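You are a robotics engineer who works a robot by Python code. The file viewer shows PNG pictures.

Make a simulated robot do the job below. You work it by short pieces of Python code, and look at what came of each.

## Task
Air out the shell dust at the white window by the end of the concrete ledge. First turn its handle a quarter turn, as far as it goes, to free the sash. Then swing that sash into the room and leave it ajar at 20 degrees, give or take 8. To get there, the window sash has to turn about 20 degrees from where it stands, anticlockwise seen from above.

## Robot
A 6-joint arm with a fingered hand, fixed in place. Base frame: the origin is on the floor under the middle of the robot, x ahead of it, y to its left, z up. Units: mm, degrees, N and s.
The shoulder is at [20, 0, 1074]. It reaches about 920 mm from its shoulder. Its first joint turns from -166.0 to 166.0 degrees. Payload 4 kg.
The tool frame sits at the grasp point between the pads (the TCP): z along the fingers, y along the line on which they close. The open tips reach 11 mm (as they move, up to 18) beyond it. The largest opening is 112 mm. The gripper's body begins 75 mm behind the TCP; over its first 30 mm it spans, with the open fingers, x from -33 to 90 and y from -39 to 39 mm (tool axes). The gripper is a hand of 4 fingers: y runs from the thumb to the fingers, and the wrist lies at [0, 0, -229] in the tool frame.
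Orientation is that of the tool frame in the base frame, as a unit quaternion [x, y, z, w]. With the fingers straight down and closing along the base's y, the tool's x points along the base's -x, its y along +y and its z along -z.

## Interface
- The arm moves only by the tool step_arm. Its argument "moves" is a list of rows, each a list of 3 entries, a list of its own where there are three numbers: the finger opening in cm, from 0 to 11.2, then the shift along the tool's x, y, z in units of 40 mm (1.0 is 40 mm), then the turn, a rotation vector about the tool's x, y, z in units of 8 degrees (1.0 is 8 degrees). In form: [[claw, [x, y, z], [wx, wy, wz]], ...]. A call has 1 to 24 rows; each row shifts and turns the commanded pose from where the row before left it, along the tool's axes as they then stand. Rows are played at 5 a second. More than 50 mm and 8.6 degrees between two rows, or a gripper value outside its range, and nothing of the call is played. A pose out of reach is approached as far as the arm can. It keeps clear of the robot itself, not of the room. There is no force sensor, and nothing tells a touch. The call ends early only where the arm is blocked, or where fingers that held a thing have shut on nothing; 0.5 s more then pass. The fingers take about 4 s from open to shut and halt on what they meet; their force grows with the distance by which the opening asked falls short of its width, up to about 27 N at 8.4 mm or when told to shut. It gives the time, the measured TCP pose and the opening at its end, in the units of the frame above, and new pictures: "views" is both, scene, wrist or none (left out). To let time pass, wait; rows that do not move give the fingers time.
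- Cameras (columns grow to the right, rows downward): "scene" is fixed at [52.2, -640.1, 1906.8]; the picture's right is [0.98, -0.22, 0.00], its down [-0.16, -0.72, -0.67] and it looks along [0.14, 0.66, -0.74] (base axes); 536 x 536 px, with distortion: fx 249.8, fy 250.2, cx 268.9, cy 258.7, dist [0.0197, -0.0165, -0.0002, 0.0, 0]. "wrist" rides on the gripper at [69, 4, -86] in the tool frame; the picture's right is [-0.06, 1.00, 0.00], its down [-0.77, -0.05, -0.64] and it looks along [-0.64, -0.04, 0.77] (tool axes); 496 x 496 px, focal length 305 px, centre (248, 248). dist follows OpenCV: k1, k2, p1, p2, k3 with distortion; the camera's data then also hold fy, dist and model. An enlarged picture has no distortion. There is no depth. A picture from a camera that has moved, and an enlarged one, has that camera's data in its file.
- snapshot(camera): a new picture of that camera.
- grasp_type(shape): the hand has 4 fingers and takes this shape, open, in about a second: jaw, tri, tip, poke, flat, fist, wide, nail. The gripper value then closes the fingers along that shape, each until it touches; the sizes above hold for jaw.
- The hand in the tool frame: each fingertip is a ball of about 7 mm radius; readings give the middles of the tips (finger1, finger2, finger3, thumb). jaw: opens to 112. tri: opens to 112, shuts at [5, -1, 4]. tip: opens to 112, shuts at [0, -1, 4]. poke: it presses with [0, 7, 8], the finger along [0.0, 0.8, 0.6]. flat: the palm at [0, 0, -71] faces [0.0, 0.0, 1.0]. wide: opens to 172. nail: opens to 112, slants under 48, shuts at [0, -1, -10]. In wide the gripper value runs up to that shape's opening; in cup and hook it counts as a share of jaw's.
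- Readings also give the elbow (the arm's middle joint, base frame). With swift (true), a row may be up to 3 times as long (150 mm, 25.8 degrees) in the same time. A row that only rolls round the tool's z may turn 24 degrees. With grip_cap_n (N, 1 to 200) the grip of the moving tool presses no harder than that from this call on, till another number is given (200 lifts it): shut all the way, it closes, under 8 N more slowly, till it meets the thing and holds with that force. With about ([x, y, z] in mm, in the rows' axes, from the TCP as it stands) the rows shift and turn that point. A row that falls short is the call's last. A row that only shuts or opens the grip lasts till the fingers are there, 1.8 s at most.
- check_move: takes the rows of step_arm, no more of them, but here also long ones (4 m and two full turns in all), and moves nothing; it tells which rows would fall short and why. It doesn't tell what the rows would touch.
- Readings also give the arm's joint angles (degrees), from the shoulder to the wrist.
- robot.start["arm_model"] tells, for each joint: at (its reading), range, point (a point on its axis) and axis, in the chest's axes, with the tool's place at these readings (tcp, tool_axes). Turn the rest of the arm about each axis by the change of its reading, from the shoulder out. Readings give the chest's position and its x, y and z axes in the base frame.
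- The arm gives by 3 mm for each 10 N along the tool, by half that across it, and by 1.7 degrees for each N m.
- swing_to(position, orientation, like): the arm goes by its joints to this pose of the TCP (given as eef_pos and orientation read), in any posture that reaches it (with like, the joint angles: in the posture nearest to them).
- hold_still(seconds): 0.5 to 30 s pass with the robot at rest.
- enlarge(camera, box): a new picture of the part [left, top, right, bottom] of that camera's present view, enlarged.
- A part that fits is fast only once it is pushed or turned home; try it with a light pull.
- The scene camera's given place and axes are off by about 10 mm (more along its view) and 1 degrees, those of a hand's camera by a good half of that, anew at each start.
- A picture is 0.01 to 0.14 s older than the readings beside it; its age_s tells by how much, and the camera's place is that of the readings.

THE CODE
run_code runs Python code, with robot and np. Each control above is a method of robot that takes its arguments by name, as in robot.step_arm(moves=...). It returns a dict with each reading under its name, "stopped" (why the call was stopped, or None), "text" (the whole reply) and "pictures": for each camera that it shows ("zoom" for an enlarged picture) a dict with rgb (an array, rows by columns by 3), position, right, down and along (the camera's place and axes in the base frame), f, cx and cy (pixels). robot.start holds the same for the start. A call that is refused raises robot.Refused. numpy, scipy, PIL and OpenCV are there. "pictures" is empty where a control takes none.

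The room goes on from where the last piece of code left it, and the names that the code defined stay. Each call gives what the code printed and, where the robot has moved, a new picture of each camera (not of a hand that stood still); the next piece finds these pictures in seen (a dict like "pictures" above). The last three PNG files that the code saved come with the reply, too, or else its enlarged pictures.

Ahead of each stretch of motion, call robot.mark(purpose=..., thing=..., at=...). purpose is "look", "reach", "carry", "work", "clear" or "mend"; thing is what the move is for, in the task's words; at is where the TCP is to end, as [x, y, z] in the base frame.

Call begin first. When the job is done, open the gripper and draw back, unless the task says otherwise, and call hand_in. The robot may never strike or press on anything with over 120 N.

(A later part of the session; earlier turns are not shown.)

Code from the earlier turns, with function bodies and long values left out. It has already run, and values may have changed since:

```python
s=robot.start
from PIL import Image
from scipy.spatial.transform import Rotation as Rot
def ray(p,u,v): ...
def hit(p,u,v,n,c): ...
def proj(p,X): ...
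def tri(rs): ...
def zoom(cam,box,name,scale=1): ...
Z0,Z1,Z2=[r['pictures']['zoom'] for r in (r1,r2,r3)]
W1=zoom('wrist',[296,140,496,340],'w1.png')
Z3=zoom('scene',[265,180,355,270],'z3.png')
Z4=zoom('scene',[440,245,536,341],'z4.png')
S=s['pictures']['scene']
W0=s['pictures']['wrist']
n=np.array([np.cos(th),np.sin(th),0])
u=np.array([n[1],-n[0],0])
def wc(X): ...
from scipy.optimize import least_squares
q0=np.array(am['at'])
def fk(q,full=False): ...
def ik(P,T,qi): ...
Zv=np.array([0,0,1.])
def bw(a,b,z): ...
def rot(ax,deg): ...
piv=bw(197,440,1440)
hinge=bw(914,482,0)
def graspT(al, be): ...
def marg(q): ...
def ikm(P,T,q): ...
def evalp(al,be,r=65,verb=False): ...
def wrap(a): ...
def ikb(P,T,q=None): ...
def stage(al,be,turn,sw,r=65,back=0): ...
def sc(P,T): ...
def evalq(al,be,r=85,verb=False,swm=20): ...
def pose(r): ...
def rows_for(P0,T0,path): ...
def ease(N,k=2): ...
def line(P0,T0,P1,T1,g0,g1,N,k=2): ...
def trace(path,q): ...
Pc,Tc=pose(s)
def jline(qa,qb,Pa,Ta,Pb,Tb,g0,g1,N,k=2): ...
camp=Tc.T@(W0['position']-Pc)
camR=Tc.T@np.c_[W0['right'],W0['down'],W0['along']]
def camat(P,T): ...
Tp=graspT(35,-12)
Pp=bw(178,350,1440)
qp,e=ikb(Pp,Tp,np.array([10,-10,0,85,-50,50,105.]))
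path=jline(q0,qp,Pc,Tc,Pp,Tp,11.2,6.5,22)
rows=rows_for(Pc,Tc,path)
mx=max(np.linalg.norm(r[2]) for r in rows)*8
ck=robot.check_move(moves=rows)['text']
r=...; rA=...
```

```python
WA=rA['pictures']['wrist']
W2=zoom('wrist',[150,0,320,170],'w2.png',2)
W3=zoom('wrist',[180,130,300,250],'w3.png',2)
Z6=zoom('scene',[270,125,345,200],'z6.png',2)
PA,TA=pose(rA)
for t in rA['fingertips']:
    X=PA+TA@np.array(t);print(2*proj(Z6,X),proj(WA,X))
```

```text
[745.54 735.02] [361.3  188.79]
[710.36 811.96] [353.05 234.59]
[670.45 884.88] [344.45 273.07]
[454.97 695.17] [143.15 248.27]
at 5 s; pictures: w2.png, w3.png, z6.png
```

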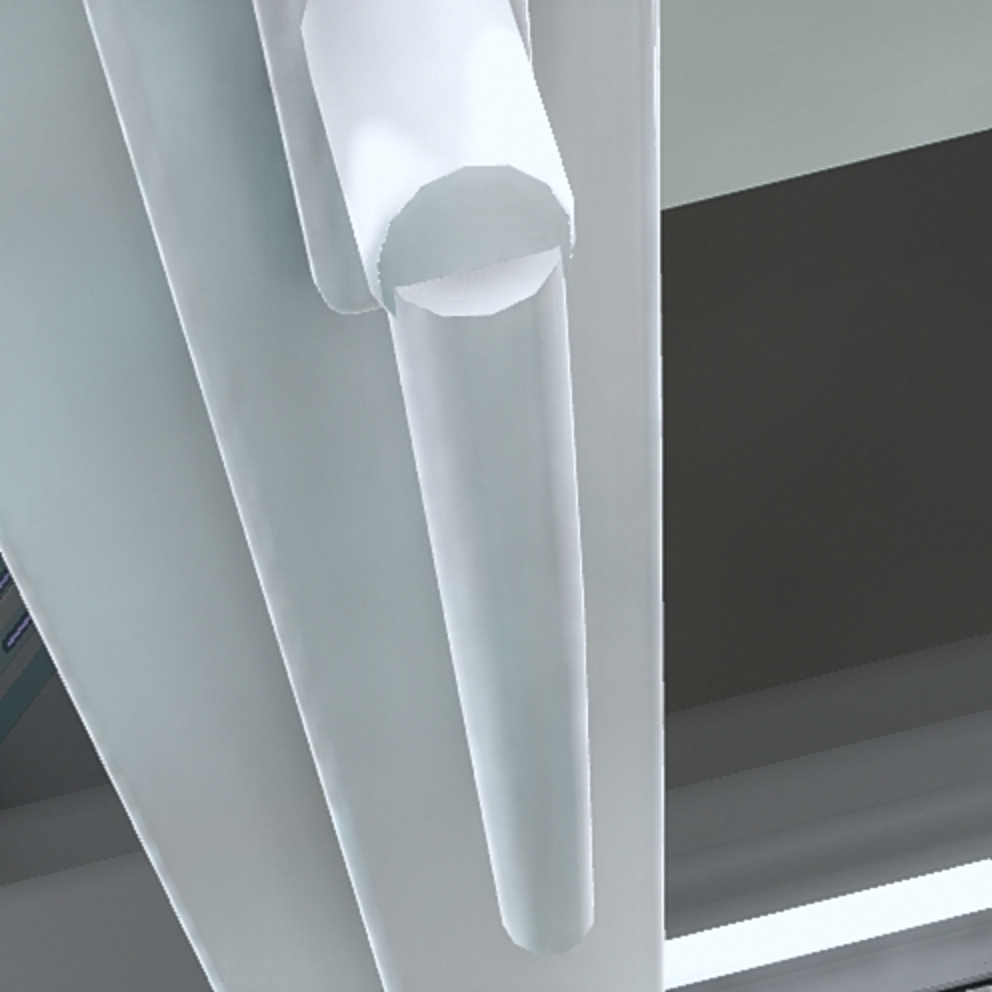

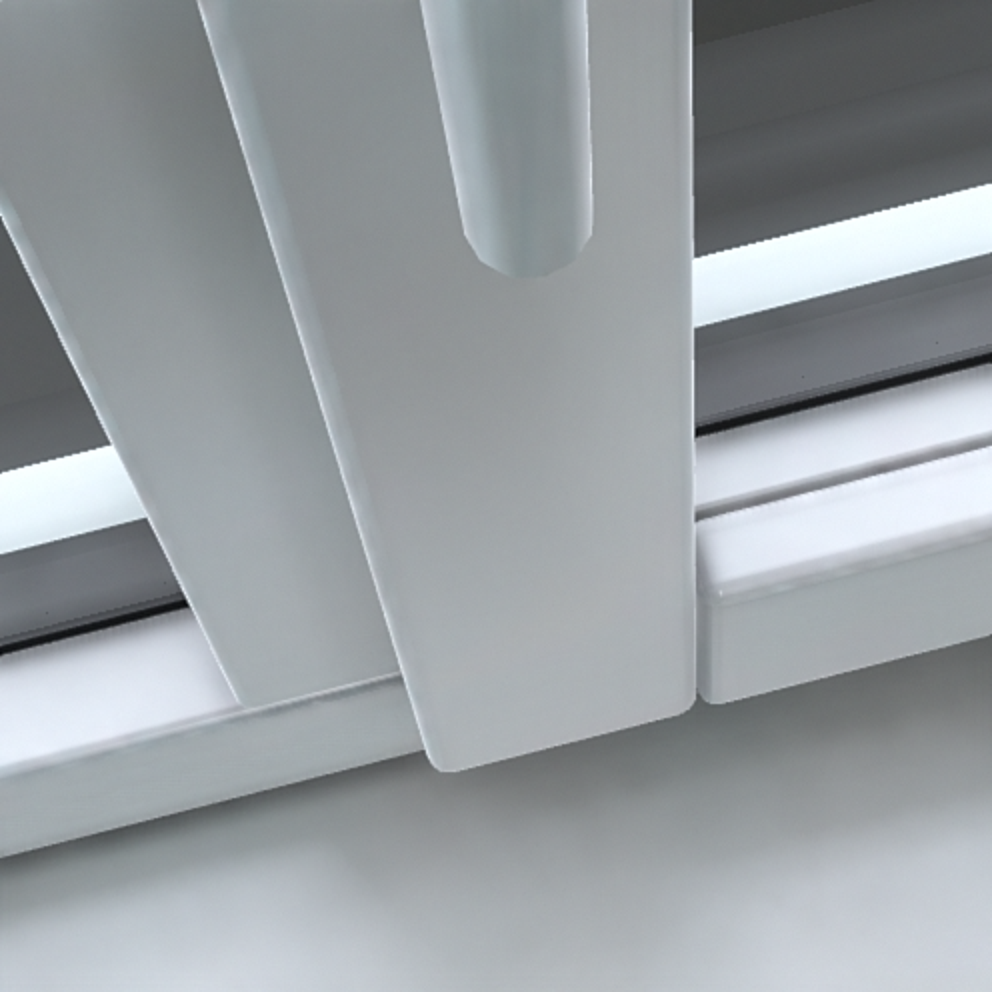

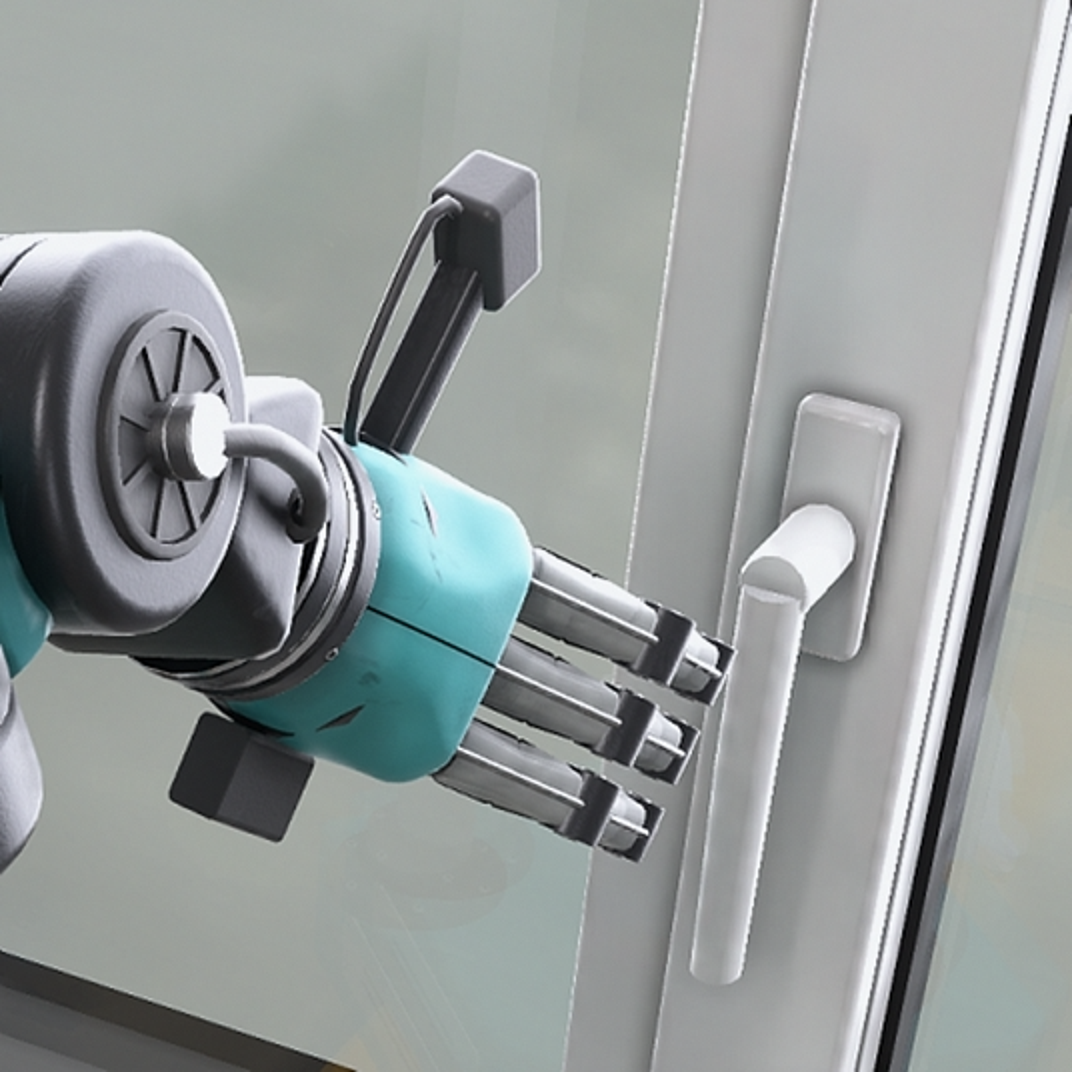

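```python
from PIL import ImageDraw
def over(p,pts,name,scale=2,rad=7):
    im=Image.fromarray(p['rgb']);im=im.resize((im.width*scale,im.height*scale),Image.BICUBIC);d=ImageDraw.Draw(im)
    for X in pts:
        c=proj(p,X)*scale;rr=rad*p['f']*scale/((X-p['position'])@p['along'])
        d.ellipse([c[0]-rr,c[1]-rr,c[0]+rr,c[1]+rr],outline=(255,0,0));d.ellipse([c[0]-2,c[1]-2,c[0]+2,c[1]+2],fill=(255,0,0))
    im.save(name)
tipsA=[PA+TA@np.array(t) for t in rA['fingertips']]
tips0=[Pc+Tc@np.array(t) for t in s['fingertips']]
W4=robot.enlarge(camera='wrist',box=[90,60,430,400])['pictures']['zoom']
over(W4,tipsA,'o1.png');over(Z3,tips0,'o2.png');over(W0,tips0,'o3.png')
```

```text
at 5 s; pictures: o1.png, o2.png, o3.png
```

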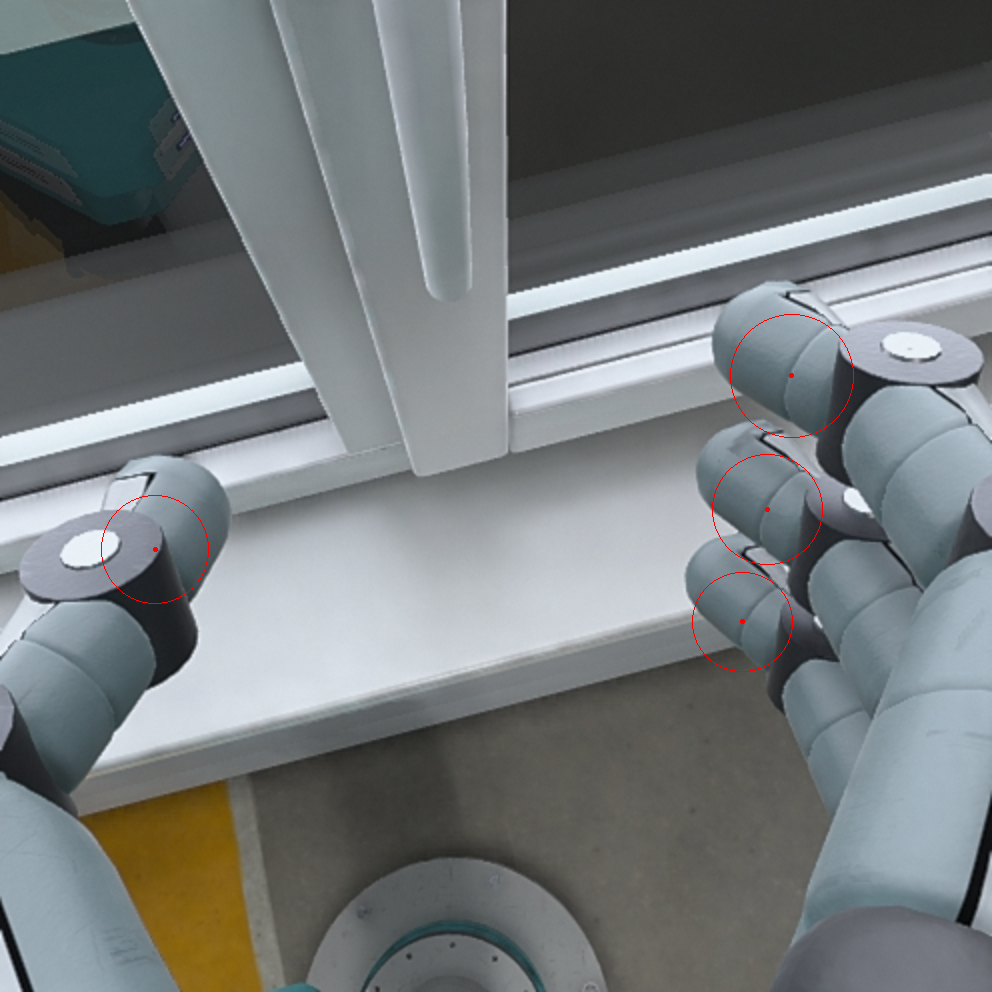

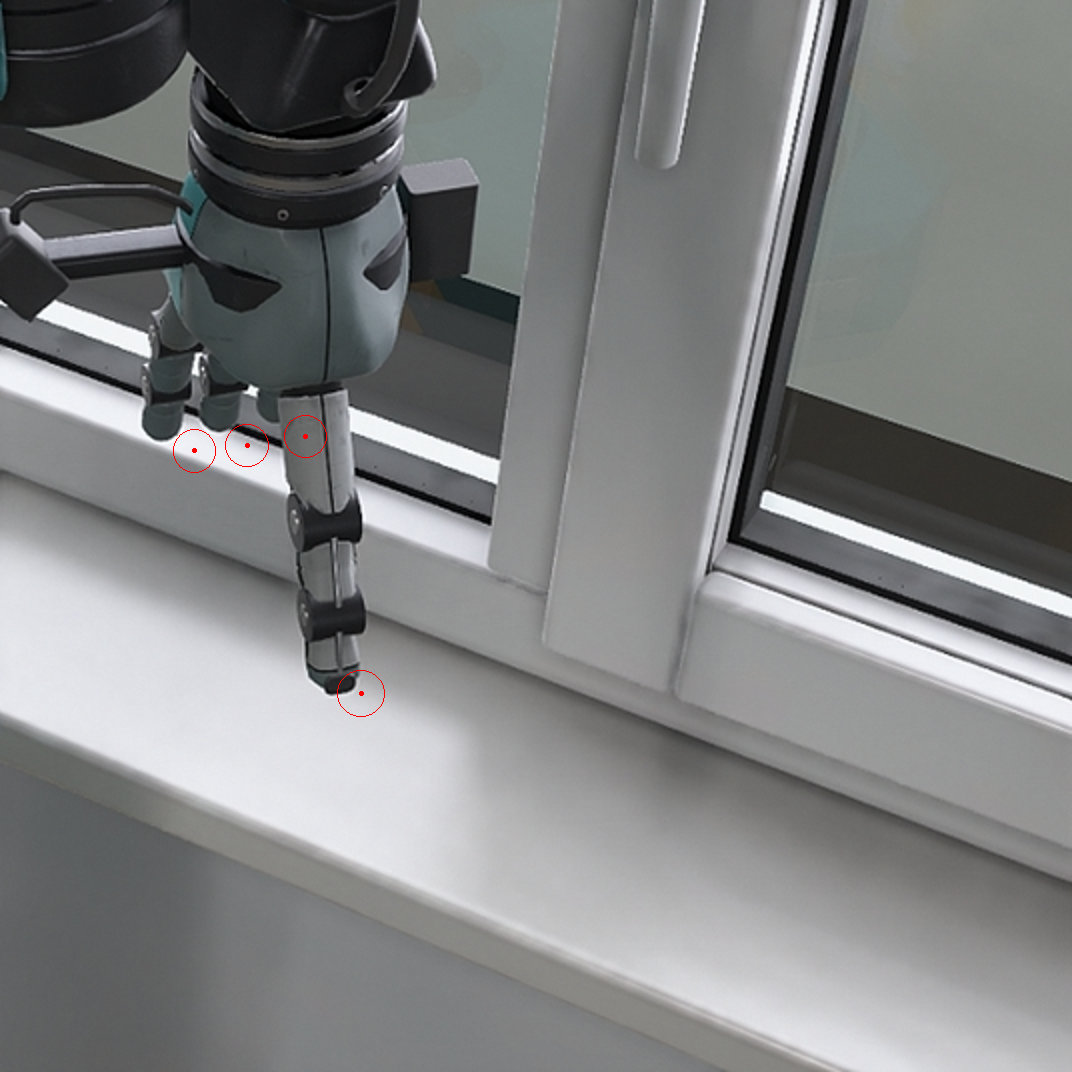

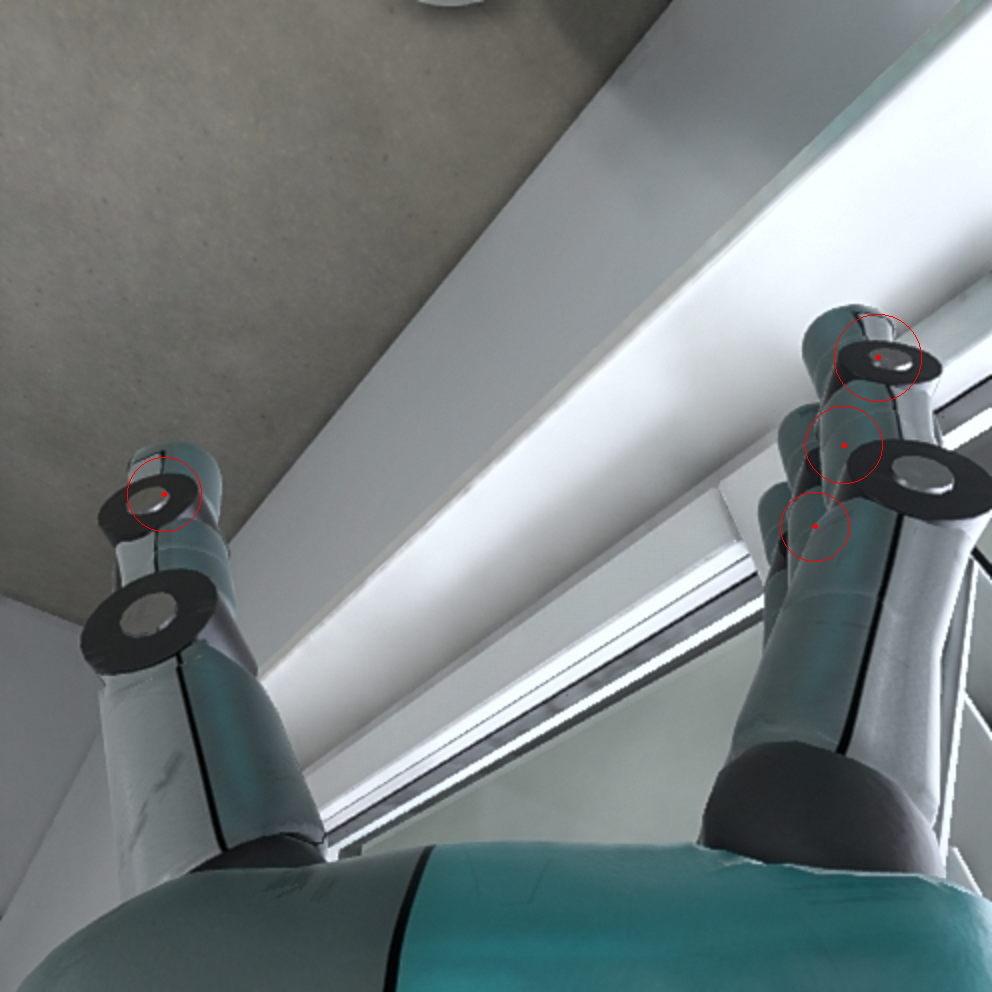

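```python
def cproj(p,X,c):
    R=np.c_[p['right'],p['down'],p['along']]
    d=Rot.from_rotvec(np.radians(c[3:])).as_matrix().T@(R.T@(np.array(X,float)-p['position'])-c[:3])
    return d/np.linalg.norm(d)
def cdir(p,uv):
    o,d=ray(p,*uv);return np.c_[p['right'],p['down'],p['along']].T@d
def cray(p,uv,c):
    R=np.c_[p['right'],p['down'],p['along']]
    return p['position']+R@c[:3],R@Rot.from_rotvec(np.radians(c[3:])).as_matrix()@cdir(p,uv)
h=lambda a,b:(a/2,b/2)
names=['th','ns','ul','uj','zb','zt','up','np','zp','L','uj2','ur','nw']
x0=np.r_[np.zeros(12),45.7,490,166,224,1050,1105,195,440,1445,118,858,914,445]
extra=[]
def resid(x,verb=False):
    cs,cw=x[:6],x[6:12];g=dict(zip(names,x[12:]))
    t=np.radians(g['th']);nn=np.array([np.cos(t),np.sin(t),0]);uu=np.array([nn[1],-nn[0],0])
    Wd=lambda a,b,z:a*uu+b*nn+z*Zv
    out=list(cs/np.array([8,8,12,.8,.8,.8]))+list(cw/np.array([4,4,7,.5,.5,.5]))
    def pt(p,c,X,uv,sg,nm=''):
        e=np.degrees(cproj(p,X,c)-cdir(p,uv));out.extend(e/sg)
        if verb: print(nm,np.round(e/sg,1),end='; ')
    def ln(p,c,X,Y,uv,sg,nm=''):
        m=np.cross(cproj(p,X,c),cproj(p,Y,c));m/=np.linalg.norm(m);e=np.degrees(m@cdir(p,uv));out.append(e/sg)
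        if verb: print(nm,round(e/sg,1),end='; ')
    for X,uv in zip(tipsA,[(772,340),(748,473),(732,582),(178,507)]): pt(W4,cw,X,h(*uv),.6,'tA')
    for X,uv in zip(tips0,[(843,346),(813,438),(790,514),(186,477)]): pt(W0,cw,X,h(*uv),.7,'t0')
    for X,uv in zip(tips0,[(163,420),(219,412),(277,402),(332,668)]): pt(Z3,cs,X,h(*uv),.12,'s0')
    for X,uv in zip(tipsA,[(700,676),(665,752),(627,830)]): pt(Z6,cs,X,h(*uv),.25,'sA')
    F=dict(top=Wd(g['up'],g['np'],g['zp']),bot=Wd(g['up'],g['np'],g['zp']-g['L']),BL=Wd(g['ul'],g['ns'],g['zb']),JB=Wd(g['uj'],g['ns'],g['zb']),JT=Wd(g['uj'],g['ns'],g['zt']))
    pt(W2,cw,F['top'],h(478,267),.2,'top');pt(Z6,cs,F['top'],h(771,592),.04,'top')
    pt(W2,cw,F['bot'],h(548,912),.25,'bot');pt(Z6,cs,F['bot'],h(716,971),.05,'bot')
    pt(W3,cw,F['BL'],h(432,773),.2,'BL');pt(Z3,cs,F['BL'],h(543,645),.06,'BL')
    pt(W3,cw,F['JB'],h(698,706),.2,'JB');pt(Z3,cs,F['JB'],h(674,695),.06,'JB');pt(W1,cw,F['JB'],(157,255),.2,'JB')
    pt(W3,cw,F['JT'],h(700,600),.3,'JT');pt(Z3,cs,F['JT'],h(697,598),.15,'JT');pt(W1,cw,F['JT'],(188,325),.4,'JT')
    for p,k,uv,sg in extra: pt(p,cw,F[k],uv,sg,'x'+k)
    for uv in [(85,0),(387,990)]: ln(W2,cw,F['BL'],F['BL']+400*Zv,h(*uv),.3,'edge')
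    for uv in [(814,0),(652,1070)]: ln(Z6,cs,F['BL'],F['BL']+400*Zv,h(*uv),.08,'edge')
    ln(Z2,cs,F['BL'],F['BL']+400*Zv,(432,0),.15,'edge')
    pt(Z4,cs,Wd(g['uj2'],g['ns'],g['zb']),(146,270),.08,'j2');pt(Z4,cs,Wd(g['ur'],g['ns'],g['zb']),(234,304),.08,'BR')
    for uv in [(336,0),(115,270)]: ln(W0,cw,Wd(0,g['nw'],0),Wd(900,g['nw'],0),uv,.25,'fl')
    for uv in [(263,317),(535,467)]: ln(S,cs,Wd(0,g['nw'],0),Wd(900,g['nw'],0),uv,.25,'fl')
    ln(W3,cw,F['BL'],F['BL']+500*uu,h(990,634),.15,'rail')
    pt(WA,cw,[0,0,12],(248,402),.5,'base');pt(S,cs,[0,0,12],(243,374),.5,'base')
    out.append((g['up']-(g['ul']+g['uj'])/2)/3)
    return np.array(out)
def solve():
    global cs,cw,gg,sol
    sol=least_squares(resid,x0);cs,cw=sol.x[:6],sol.x[6:12];sd=np.sqrt(np.diag(np.linalg.inv(sol.jac.T@sol.jac)))
    gg=dict(zip(names,sol.x[12:]))
    print(cs,cw);print({k:(round(v,1),round(e,1)) for (k,v),e in zip([(k,float(v)) for k,v in gg.items()],[float(z) for z in sd[12:]])});resid(sol.x,True)
solve()
```

```text
[ 9.19  5.57  8.39 -0.11 -0.07  0.92] [-0.18  4.09 -8.27 -0.19  0.06  0.04]
{'th': (45.2, 0.3), 'ns': (512.2, 4.2), 'ul': (164.4, 2.7), 'uj': (226.2, 2.8), 'zb': (1022.6, 5.4), 'zt': (1081.2, 5.4), 'up': (194.5, 2.4), 'np': (467.8, 3.3), 'zp': (1418.8, 2.1), 'L': (116.5, 1.5), 'uj2': (871.0, 6.3), 'ur': (928.3, 6.8), 'nw': (442.8, 7.0)}
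tA [-0.4  1.1  0.4]; tA [-0.1  0.6  0.1]; tA [-0.7  0.5  0.2]; tA [-0.2  1.  -0. ]; t0 [ 0.5 -0.3 -0.3]; t0 [ 0.6 -1.4 -0.5]; t0 [ 0.5 -1.2 -0.2]; t0 [ 0.1 -0.5  0. ]; s0 [0.1 0.3 0. ]; s0 [-0.4  0.5  0.1]; s0 [-0.2  0.6  0.1]; s0 [ 0.1 -0.8 -0.1]; sA [0.1 0.3 0.1]; sA [0.1 0.4 0.1]; sA [0.  0.2 0.1]; top [-0.5 -0.2 -0.1]; top [ 1.2  0.4 -0.1]; bot [0.2 1.1 0.3]; bot [-0.7 -0.7 -0. ]; BL [ 0.1 -0.3 -0. ]; BL [-0.4 -0.   0.1]; JB [ 0.3 -0.2 -0. ]; JB [ 0.   0.1 -0. ]; JB [ 0.  -0.3 -0. ]; JT [ 0.1 -0.1 -0. ]; JT [-0.3 -0.9 -0. ]; JT [-0.2 -0.8  0.2]; edge -0.5; edge -0.0; edge 0.3; edge 0.0; edge 0.3; j2 [-0.  0.  0.]; BR [ 0.  -0.1 -0. ]; fl 0.5; fl -0.2; fl -0.5; fl -0.1; rail 0.2; base [-1.1  1.4 -0.8]; base [ 0.2 -0.8  0.4];
at 5 s; pictures: none, as the robot has not moved
```

```python
def setgeo():
    global n,u,piv,hinge
    t=np.radians(gg['th']);n=np.array([np.cos(t),np.sin(t),0]);u=np.array([n[1],-n[0],0])
    piv=bw(gg['up'],gg['np'],gg['zp'])
setgeo()
def chit(p,uv,c,nn,val):
    o,d=cray(p,uv,c);return o+d*(val-o@nn)/(d@nn)
for off in (0,4,8): print(off,wc(chit(Z4,(272,277),cs,n,gg['ns']-off)),wc(chit(Z4,(345,216),cs,n,gg['ns']-off)))
print('dia',wc(chit(W2,h(394,290),cw,n,gg['np'])),wc(chit(W2,h(562,248),cw,n,gg['np'])),wc(chit(W2,h(501,920),cw,n,gg['np'])),wc(chit(W2,h(594,910),cw,n,gg['np'])))
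hinge=bw(929,506,0);print(piv,hinge)
for al in (32,36,40,44):
    for be in (-5,5,12):
        print(al,be,evalq(al,be,78))
```

```text
0 [ 931.74  512.25 1060.09] [ 933.3   512.25 1134.42]
4 [ 929.85  508.25 1063.72] [ 931.41  508.25 1137.72]
8 [ 927.96  504.25 1067.34] [ 929.51  504.25 1141.02]
dia [ 186.5   467.78 1418.2 ] [ 203.21  467.78 1418.37] [ 186.82  467.78 1306.24] [ 201.75  467.78 1302.63]
[ 467.53  195.11 1418.82] [1015.88 -295.06    0.  ]
32 -5 [36, 41, 46, 43, 40, 38, 36, 34, 32, 26, 24, 6, -37]
32 5 [21, 29, 35, 47, 46, 44, 42, 40, 38, 32, 30, 10, -27]
32 12 [12, 19, 25, 36, 49, 50, 48, 45, 42, 37, 35, 12, -20]
36 -5 [38, 45, 49, 46, 43, 40, 38, 35, 33, 26, 23, 12, -23]
36 5 [22, 29, 35, 50, 49, 46, 44, 41, 38, 32, 29, 15, -13]
36 12 [13, 19, 25, 39, 54, 51, 49, 46, 43, 36, 33, 18, -7]
40 -5 [38, 46, 52, 50, 46, 43, 40, 37, 34, 26, 22, 18, -10]
40 5 [23, 30, 35, 53, 51, 48, 45, 42, 39, 31, 28, 22, 0]
40 12 [13, 19, 24, 41, 56, 53, 50, 47, 43, 36, 32, 25, 2]
44 -5 [39, 47, 52, 53, 50, 46, 42, 39, 35, 27, 22, 21, 1]
44 5 [23, 30, 35, 56, 54, 51, 48, 44, 40, 32, 27, 27, 4]
44 12 [13, 19, 23, 44, 59, 55, 52, 48, 44, 35, 31, 31, 6]
at 5 s; pictures: none, as the robot has not moved
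```

```python
AL,BE,RG=42,3,76
G,TG=stage(AL,BE,0,0,RG)
cmdP,cmdT=Pp.copy(),Tp.copy()
def play(path,views='both',**kw):
    global cmdP,cmdT,r
    rows=rows_for(cmdP,cmdT,path)
    ck=robot.check_move(moves=rows)['text']
    if not ck.startswith('every'): print(ck);return None
    r=robot.step_arm(moves=rows,views=views,**kw);print(r['text'])
    cmdP,cmdT=path[-1][0],path[-1][1]
    P,T=pose(r);print('err unz',wc(P)-wc(cmdP),'rot',wc(np.degrees(Rot.from_matrix(T@cmdT.T).as_rotvec())))
    return r
d=(G-Pp)/np.linalg.norm(G-Pp)
Pm=G-45*d+2*u;Tm=graspT(40.5,0)
robot.mark(purpose='reach',thing='window handle',at=[float(x) for x in G])
rB=play(line(cmdP,cmdT,Pm,Tm,6.5,5.5,7))
W5=zoom('wrist',[130,0,370,240],'w5.png',2)
Z7=zoom('scene',[280,130,355,205],'z7.png',2)
```

```text
time_s: 6.7
eef_pos: [442.2, 172.6, 1369.8]
orientation: [0.838, 0.349, 0.386, -0.161]
grip_width: 55.9
shape: jaw
fingertips: [[19.1, 34.7, 5.3], [-0.1, 34.8, 4.8], [-19.3, 35.3, 4.3], [-0.1, -36.0, 3.0]]
joint angles: [1.8, -1.6, 0.0, 87.7, -49.6, 43.1, 93.9]
elbow: [44.9, -2.6, 1462.2]
joints allow a turn about the tool's z of: [70.0, -260.0]
chest position: [0.0, 0.5, 1074.6]
chest axes: [[1.0, 0.0, 0.0], [0.0, 1.0, 0.0], [0.0, 0.0, 1.0]]
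err unz [ 1.58  0.44 -1.64] rot [-0.03  0.02  0.  ]
at 7 s; pictures: scene, wrist, w5.png, z7.png
```

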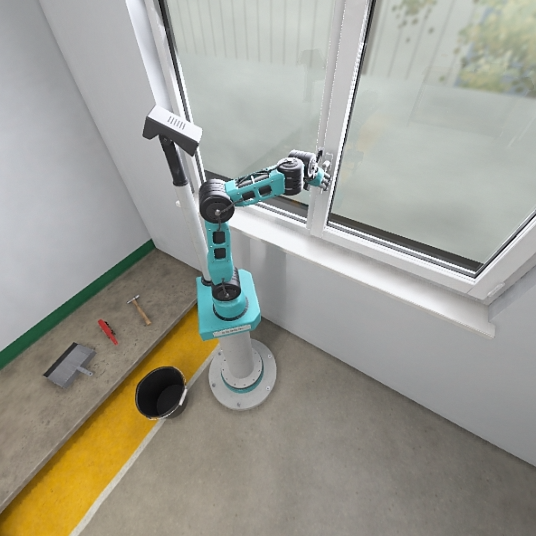

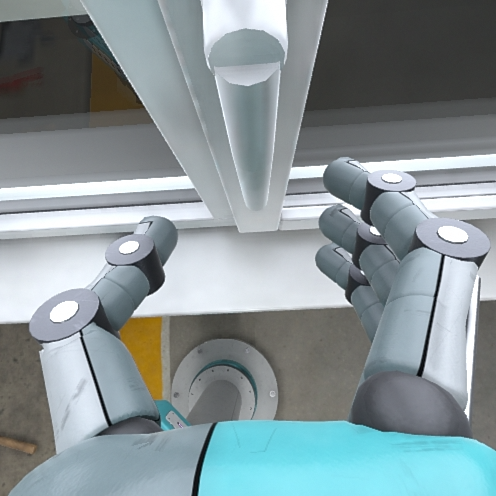

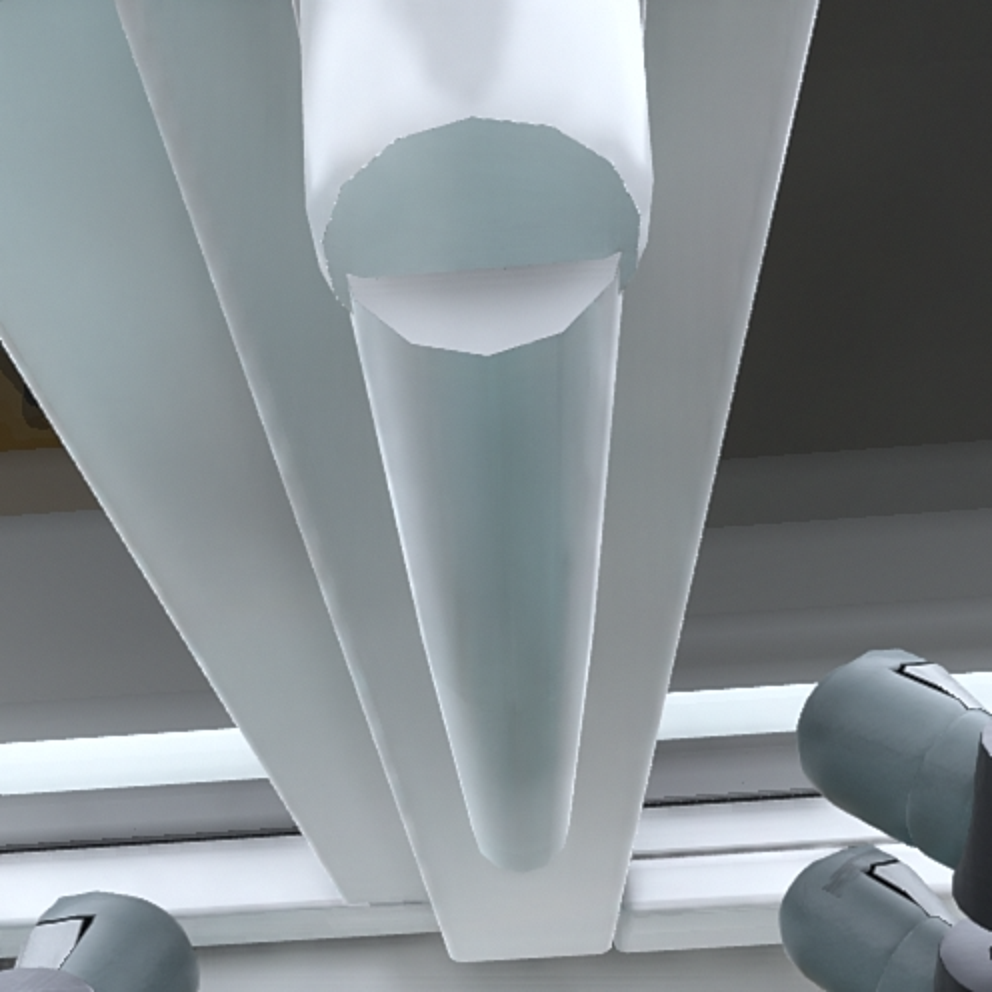

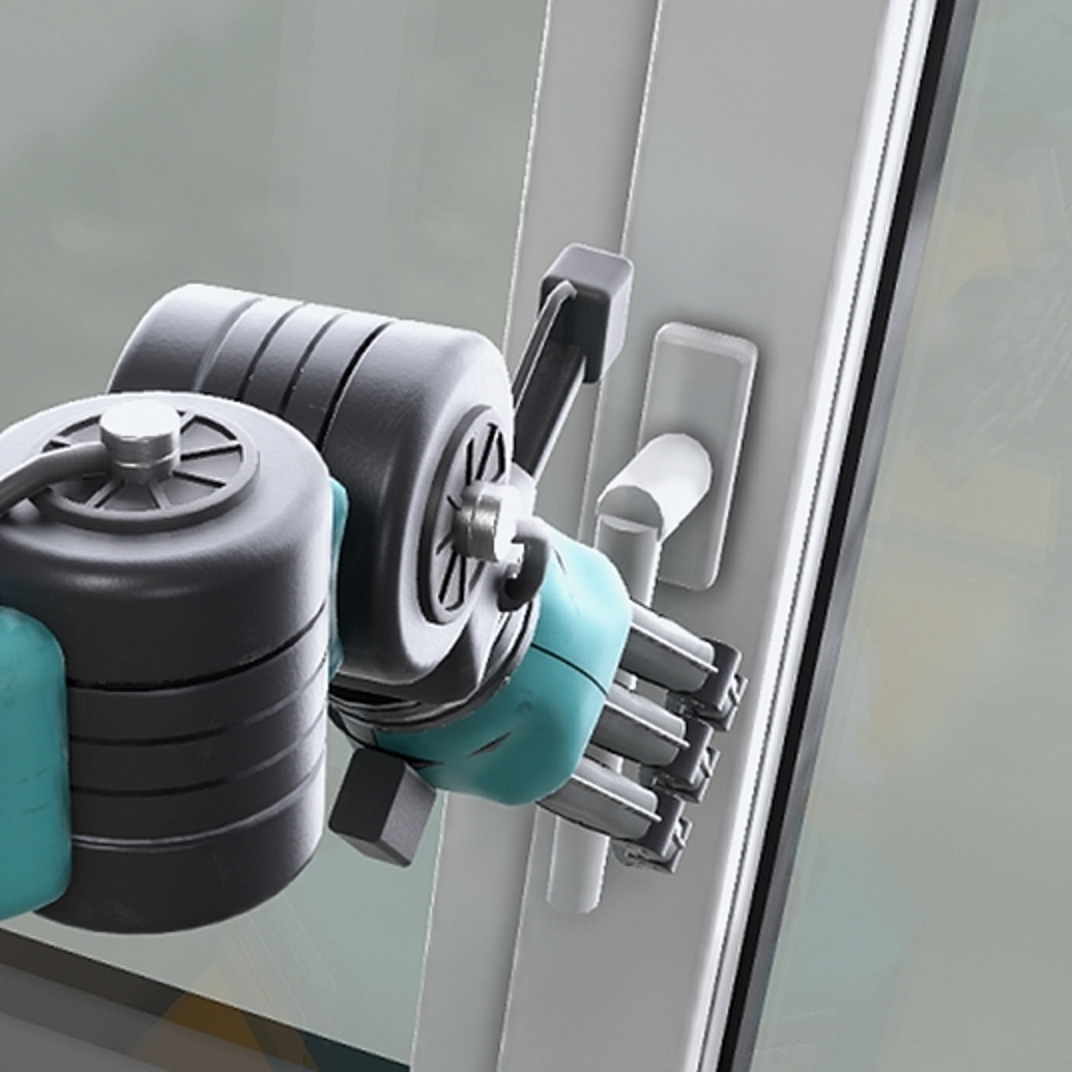

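```python
extra[:]=[(W5,'top',h(483,268),.3),(W5,'bot',h(522,832),.3),(W5,'BL',h(449,962),.2),(W5,'JB',h(613,952),.2)]
solve();setgeo();print()
print('dia',wc(chit(W5,h(347,279),cw,n,gg['np'])),wc(chit(W5,h(620,257),cw,n,gg['np'])),wc(chit(W5,h(487,355),cw,Zv,gg['zp'])))
print(wc(tri([cray(W5,h(483,268),cw),cray(W2,h(478,267),cw)])[0]))
# wall direction from long horizontal edges in the wrist view
WB=rB['pictures']['wrist']
for a,b in (((0,324),(340,312)),((0,214),(440,190))):
    v=chit(WB,b,cw,Zv,1000)-chit(WB,a,cw,Zv,1000);print(np.degrees(np.arctan2(v[1],v[0]))+90)
print(wc(pose(rB)[0]),wc(cmdP),wc(PA)-wc(Pp))
```

```text
[12.2   6.96 11.87  0.   -0.22  0.76] [-0.32  3.7  -8.4  -0.4   0.12 -0.05]
{'th': (45.4, 0.3), 'ns': (507.7, 2.4), 'ul': (165.7, 2.4), 'uj': (226.7, 2.6), 'zb': (1027.8, 3.5), 'zt': (1086.1, 3.9), 'up': (195.2, 2.3), 'np': (465.9, 1.8), 'zp': (1419.0, 1.5), 'L': (115.4, 1.3), 'uj2': (866.6, 5.5), 'ur': (923.5, 5.8), 'nw': (445.6, 6.4)}
tA [-0.3  1.2  0.4]; tA [-0.1  0.6  0.1]; tA [-0.7  0.5  0.2]; tA [-0.2  0.9 -0. ]; t0 [ 0.5 -0.2 -0.3]; t0 [ 0.6 -1.4 -0.5]; t0 [ 0.5 -1.2 -0.2]; t0 [ 0.1 -0.6  0. ]; s0 [0.1 0.3 0.1]; s0 [-0.3  0.6  0.1]; s0 [-0.1  0.7  0.1]; s0 [ 0.  -0.7 -0.1]; sA [0.2 0.2 0. ]; sA [0.3 0.4 0.1]; sA [0.2 0.2 0. ]; top [-0.8  0.4  0.2]; top [ 1.3  0.6 -0.1]; bot [-0.   1.1  0.3]; bot [-0.5 -0.8 -0.1]; BL [ 0.1 -0.1  0. ]; BL [-0.4 -0.1  0.1]; JB [ 0.2 -0.  -0. ]; JB [-0.3 -0.   0. ]; JB [-0.3 -0.5  0.1]; JT [0.1 0.1 0. ]; JT [-0.4 -1.  -0. ]; JT [-0.4 -0.7  0.2]; xtop [ 0.2 -0.6 -0.3]; xbot [-0.1  0.8  0.1]; xBL [ 0.5 -0.6 -0. ]; xJB [ 0.4 -0.3 -0.1]; edge -0.5; edge 0.0; edge 0.5; edge 0.1; edge 0.4; j2 [ 0. -0. -0.]; BR [ 0.1 -0.2 -0. ]; fl 0.5; fl -0.1; fl -0.5; fl -0.2; rail 0.1; base [-1.3  1.1 -0.6]; base [ 0.1 -0.6  0.3];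 
dia [ 186.67  465.9  1418.47] [ 203.48  465.9  1418.63] [ 195.08  459.62 1419.02]
[ 195.21  462.4  1422.52]
45.00077082332176
45.27283509956844
[ 193.55  433.44 1369.8 ] [ 191.97  433.   1371.44] [ 1.07 -1.86  0.1 ]
at 7 s; pictures: none, as the robot has not moved
```

```python
piv=bw(195.2,464.7,1420);hinge=bw(924,502,0)
cmdP=cmdP+1.1*u
G,TG=stage(AL,BE,0,0,RG)
robot.mark(purpose='reach',thing='window handle',at=[float(x) for x in G])
rC=play(line(cmdP,cmdT,G,TG,5.5,3.8,5,1)+[(G,TG,0)])
W6=zoom('wrist',[100,80,400,380],'w6.png',2)
Z8=zoom('scene',[285,135,360,210],'z8.png',2)
```

```text
time_s: 10.3
eef_pos: [466.3, 193.4, 1343.4]
orientation: [0.833, 0.373, 0.373, -0.167]
grip_width: 8.4
shape: jaw
fingertips: [[19.9, 9.8, 5.6], [0.2, 15.1, 4.3], [-19.2, -3.8, -0.7], [0.0, -9.7, 2.0]]
joint angles: [-1.7, 2.7, 0.0, 87.6, -46.4, 41.5, 89.7]
elbow: [75.5, 3.0, 1461.0]
joints allow a turn about the tool's z of: [80.0, -260.0]
chest position: [-0.1, 0.6, 1074.6]
chest axes: [[1.0, 0.0, 0.0001], [0.0, 1.0, -0.0001], [-0.0001, 0.0001, 1.0]]
err unz [ 0.9   0.47 -0.6 ] rot [ 0.24  0.01 -0.14]
at 10 s; pictures: scene, wrist, w6.png, z8.png
```

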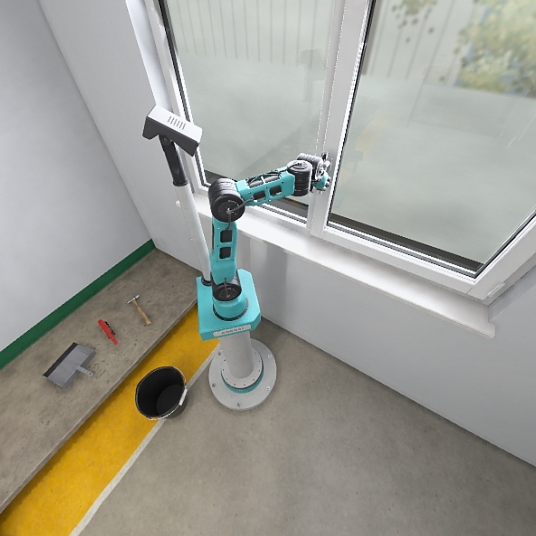

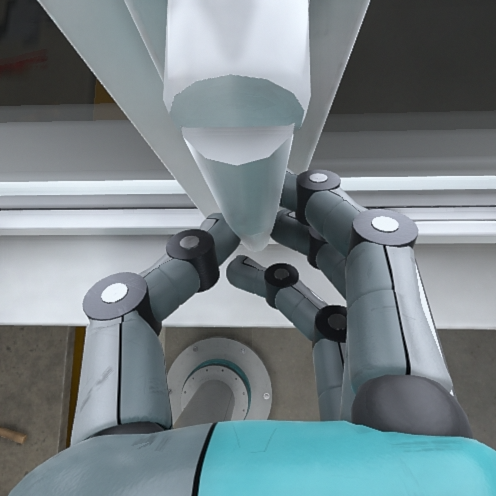

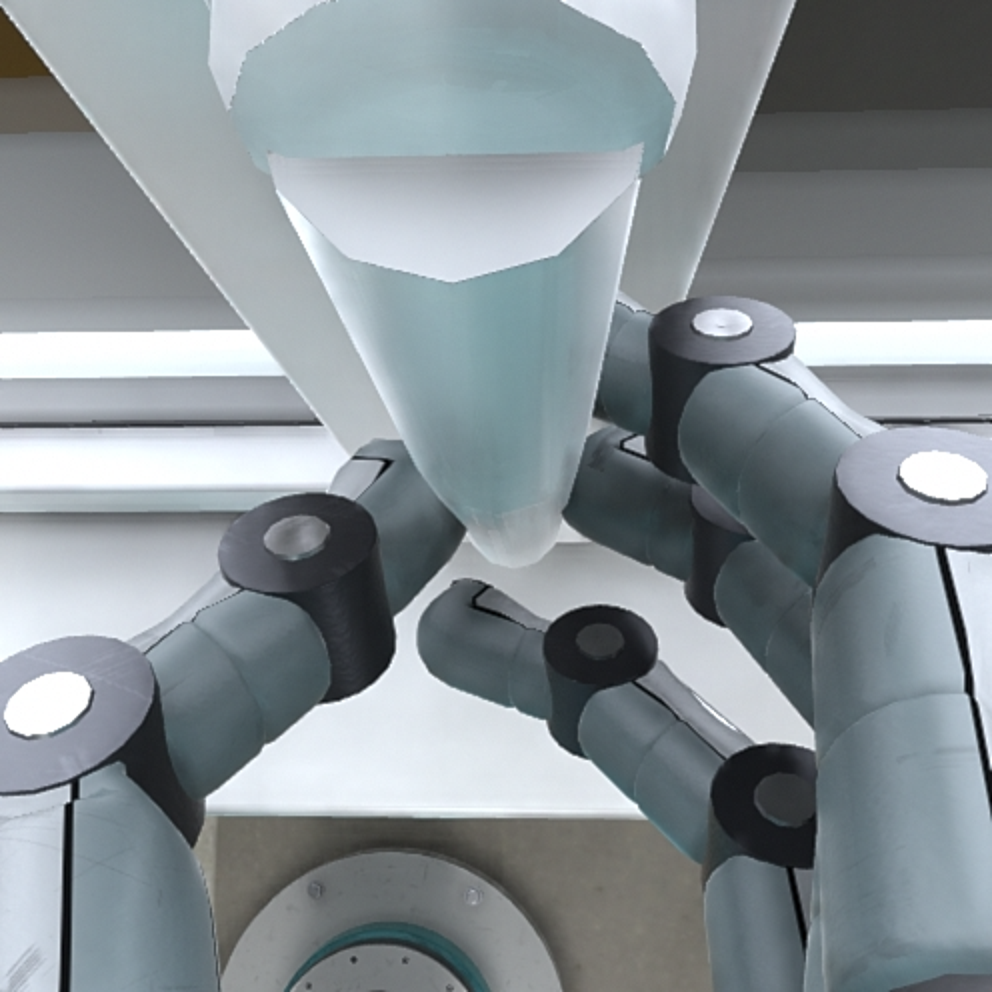

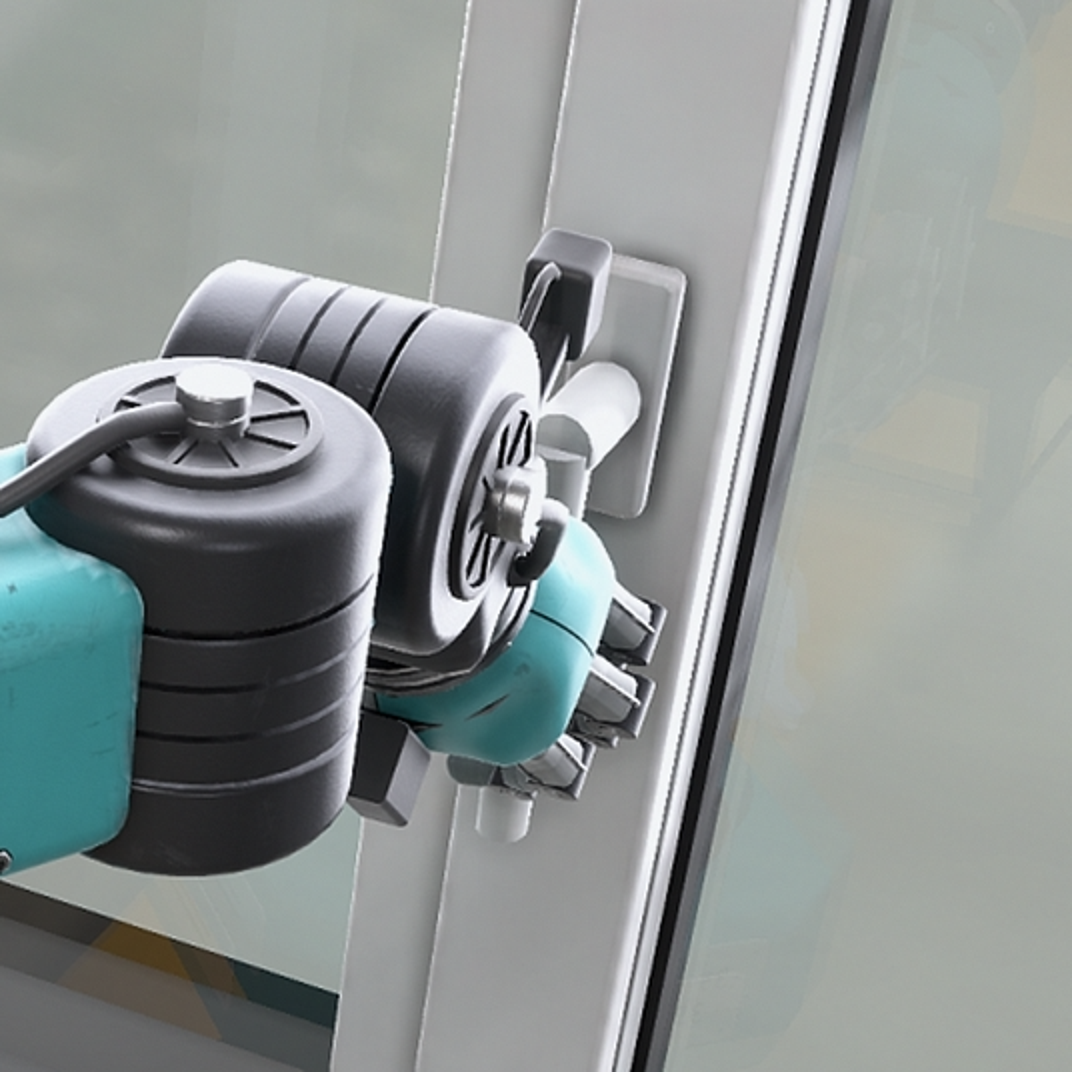

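```python
extra.append((W6,'top',h(456,152),.5))
solve();print()
print(wc(tri([cray(W5,h(483,268),cw),cray(W2,h(478,267),cw),cray(W6,h(456,152),cw)])[0]))
print('tip',wc(chit(W6,h(517,530),cw,Zv,1304)))
robot.mark(purpose='work',thing='window handle',at=[float(x) for x in stage(AL,BE,90,0,RG)[0]])
rD=play([(*stage(AL,BE,a,0,RG),0) for a in (2,5,9,13,16)])
Z9=zoom('scene',[285,135,360,210],'z9.png',2)
```

```text
[11.24  6.53 11.67 -0.03 -0.16  0.83] [-0.6   3.91 -8.74 -0.3   0.16  0.04]
{'th': (45.3, 0.3), 'ns': (509.1, 2.2), 'ul': (165.1, 2.4), 'uj': (226.3, 2.6), 'zb': (1026.2, 3.3), 'zt': (1084.8, 3.8), 'up': (194.7, 2.2), 'np': (467.4, 1.5), 'zp': (1418.2, 1.5), 'L': (115.9, 1.2), 'uj2': (867.3, 5.4), 'ur': (924.2, 5.7), 'nw': (445.3, 6.1)}
tA [-0.3  1.2  0.4]; tA [-0.   0.6  0.1]; tA [-0.6  0.4  0.2]; tA [-0.  1.  0.]; t0 [ 0.5 -0.2 -0.3]; t0 [ 0.6 -1.4 -0.4]; t0 [ 0.5 -1.3 -0.2]; t0 [ 0.3 -0.6  0.1]; s0 [0.  0.3 0. ]; s0 [-0.4  0.6  0.1]; s0 [-0.2  0.6  0.1]; s0 [ 0.  -0.7 -0.1]; sA [0.1 0.2 0. ]; sA [0.2 0.3 0.1]; sA [0.1 0.2 0. ]; top [-0.8  0.5  0.3]; top [ 1.4  0.6 -0.1]; bot [-0.1  1.1  0.3]; bot [-0.4 -0.6 -0.1]; BL [0. 0. 0.]; BL [-0.5 -0.1  0.1]; JB [0.1 0.1 0. ]; JB [-0.2 -0.   0. ]; JB [-0.4 -0.4  0.1]; JT [-0.   0.1  0. ]; JT [-0.4 -1.  -0. ]; JT [-0.4 -0.7  0.2]; xtop [ 0.8 -1.1 -0.7]; xbot [0.1 0.2 0. ]; xBL [ 0.6 -0.8 -0. ]; xJB [ 0.4 -0.4 -0.1]; xtop [-0.7  0.6  0.2]; edge -0.6; edge 0.0; edge 0.5; edge 0.1; edge 0.4; j2 [ 0. -0. -0.]; BR [ 0.1 -0.2 -0. ]; fl 0.5; fl -0.1; fl -0.5; fl -0.2; rail -0.0; base [-1.2  1.3 -0.7]; base [ 0.2 -0.6  0.3]; 
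[ 195.52  466.63 1418.85]
tip [ 196.53  468.26 1304.  ]
time_s: 11.8
eef_pos: [474.2, 184.1, 1345.3]
orientation: [0.804, 0.427, 0.409, -0.054]
grip_width: 8.1
shape: jaw
fingertips: [[18.3, 7.4, 5.1], [0.0, 10.0, 3.3], [-19.5, -7.0, -1.3], [0.6, -13.0, 2.5]]
joint angles: [-8.9, -1.2, 0.0, 91.9, -26.3, 40.6, 69.0]
elbow: [52.8, 5.1, 1465.2]
joints allow a turn about the tool's z of: [100.0, -240.0]
chest position: [-0.2, 0.2, 1073.3]
chest axes: [[1.0, 0.0, 0.0006], [0.0, 1.0, -0.0006], [-0.0006, 0.0006, 1.0]]
err unz [-7.9  -0.6  -1.64] rot [-0.27  0.73  0.74]
at 12 s; pictures: scene, wrist, z9.png
```

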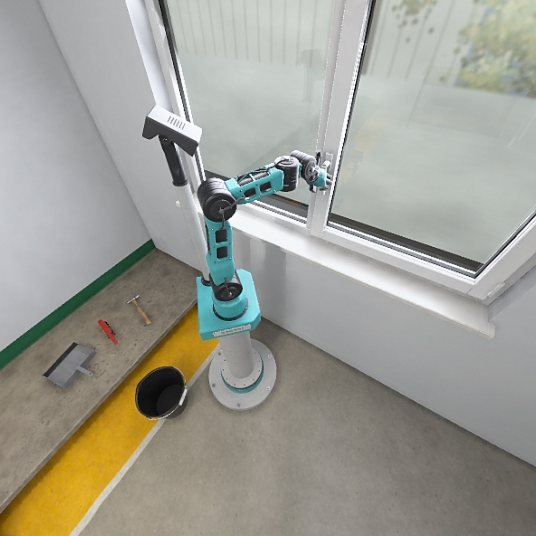

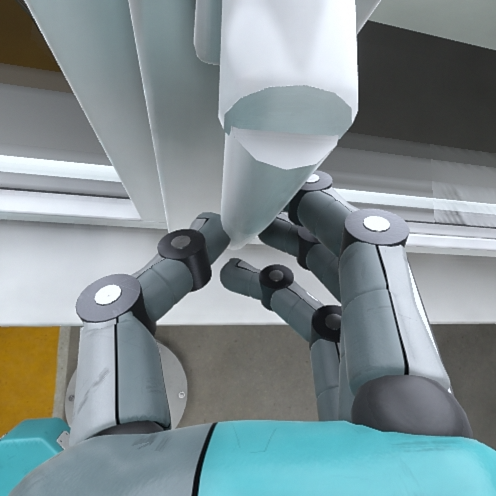

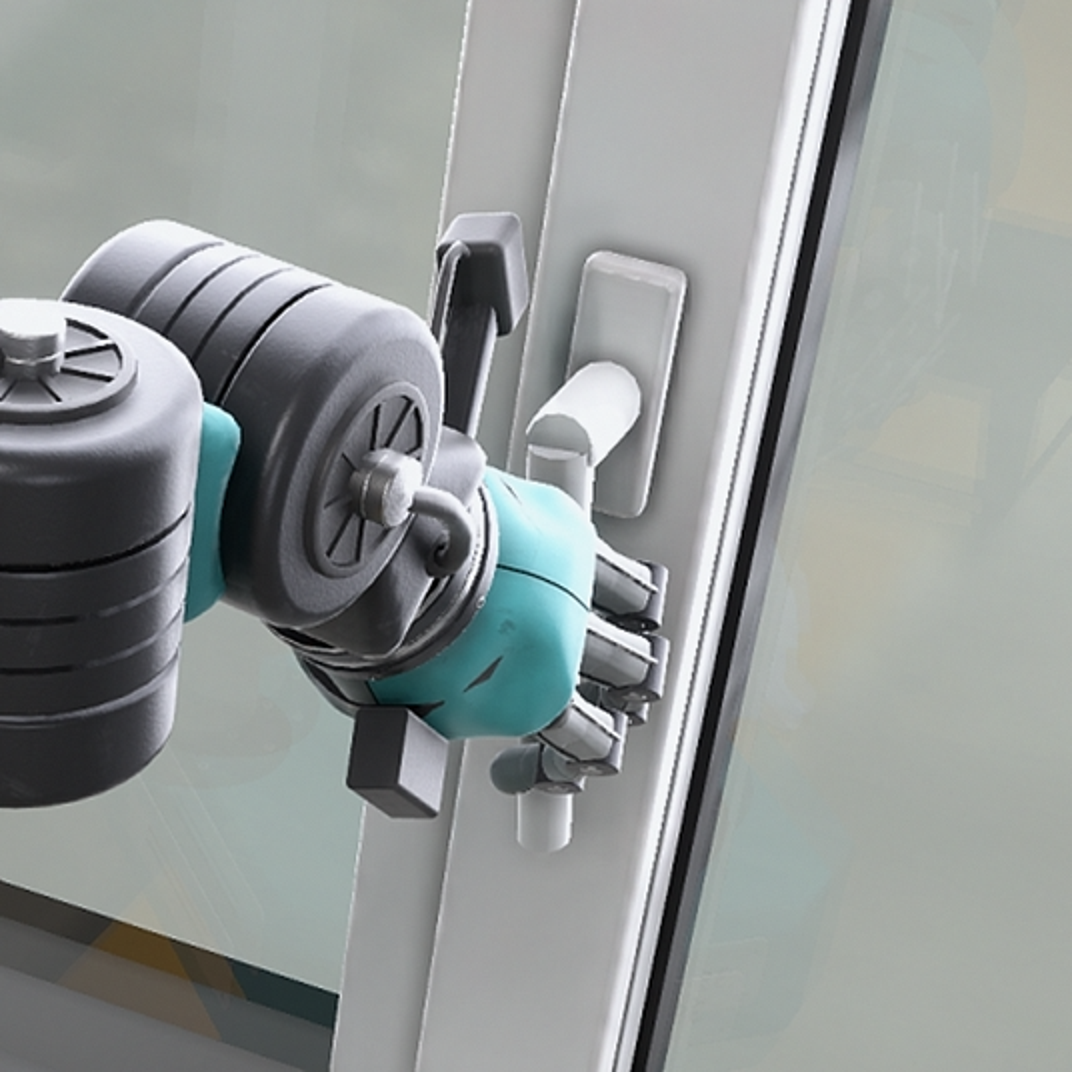

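```python
r2_=robot.snapshot(camera='wrist');print(r2_['text'])
Z10=zoom('scene',[285,135,360,210],'z10.png',2)
for p,uv in ((Z7,(575,901)),(Z8,(503,830)),(Z9,(544,841))):
    X=wc(chit(p,h(*uv),cs,n,467));print(X)
print(ik(cmdP,cmdT,np.array(rD['joint angles'])),ik(*pose(rD),np.array(rD['joint angles'])),rD['joint angles'])
print(ik(G,TG,np.array(rC['joint angles'])),ik(*pose(rC),np.array(rC['joint angles'])),rC['joint angles'])
Image.fromarray(r2_['pictures']['wrist']['rgb']).resize((992,992),Image.BICUBIC).save('w7.png')
```

```text
taken
[ 196.66  467.   1301.73]
[ 196.33  467.   1301.42]
[ 209.11  467.   1301.98]
(array([ -8.58,  -0.93,   0.  ,  91.76, -25.28,  40.08,  68.2 ]), np.float64(3.357920149286069e-13)) (array([ -8.88,  -1.2 ,   0.  ,  92.14, -26.24,  40.39,  68.99]), np.float64(7.881840987491635e-13)) [-8.9, -1.2, 0.0, 91.9, -26.3, 40.6, 69.0]
(array([ -1.69,   2.89,   0.  ,  87.28, -46.58,  41.88,  89.84]), np.float64(6.971215608129136e-12)) (array([ -1.65,   2.84,   0.  ,  87.6 , -46.3 ,  41.44,  89.56]), np.float64(1.1919885455690768e-13)) [-1.7, 2.7, 0.0, 87.6, -46.4, 41.5, 89.7]
at 12 s; pictures: z10.png, w7.png
```

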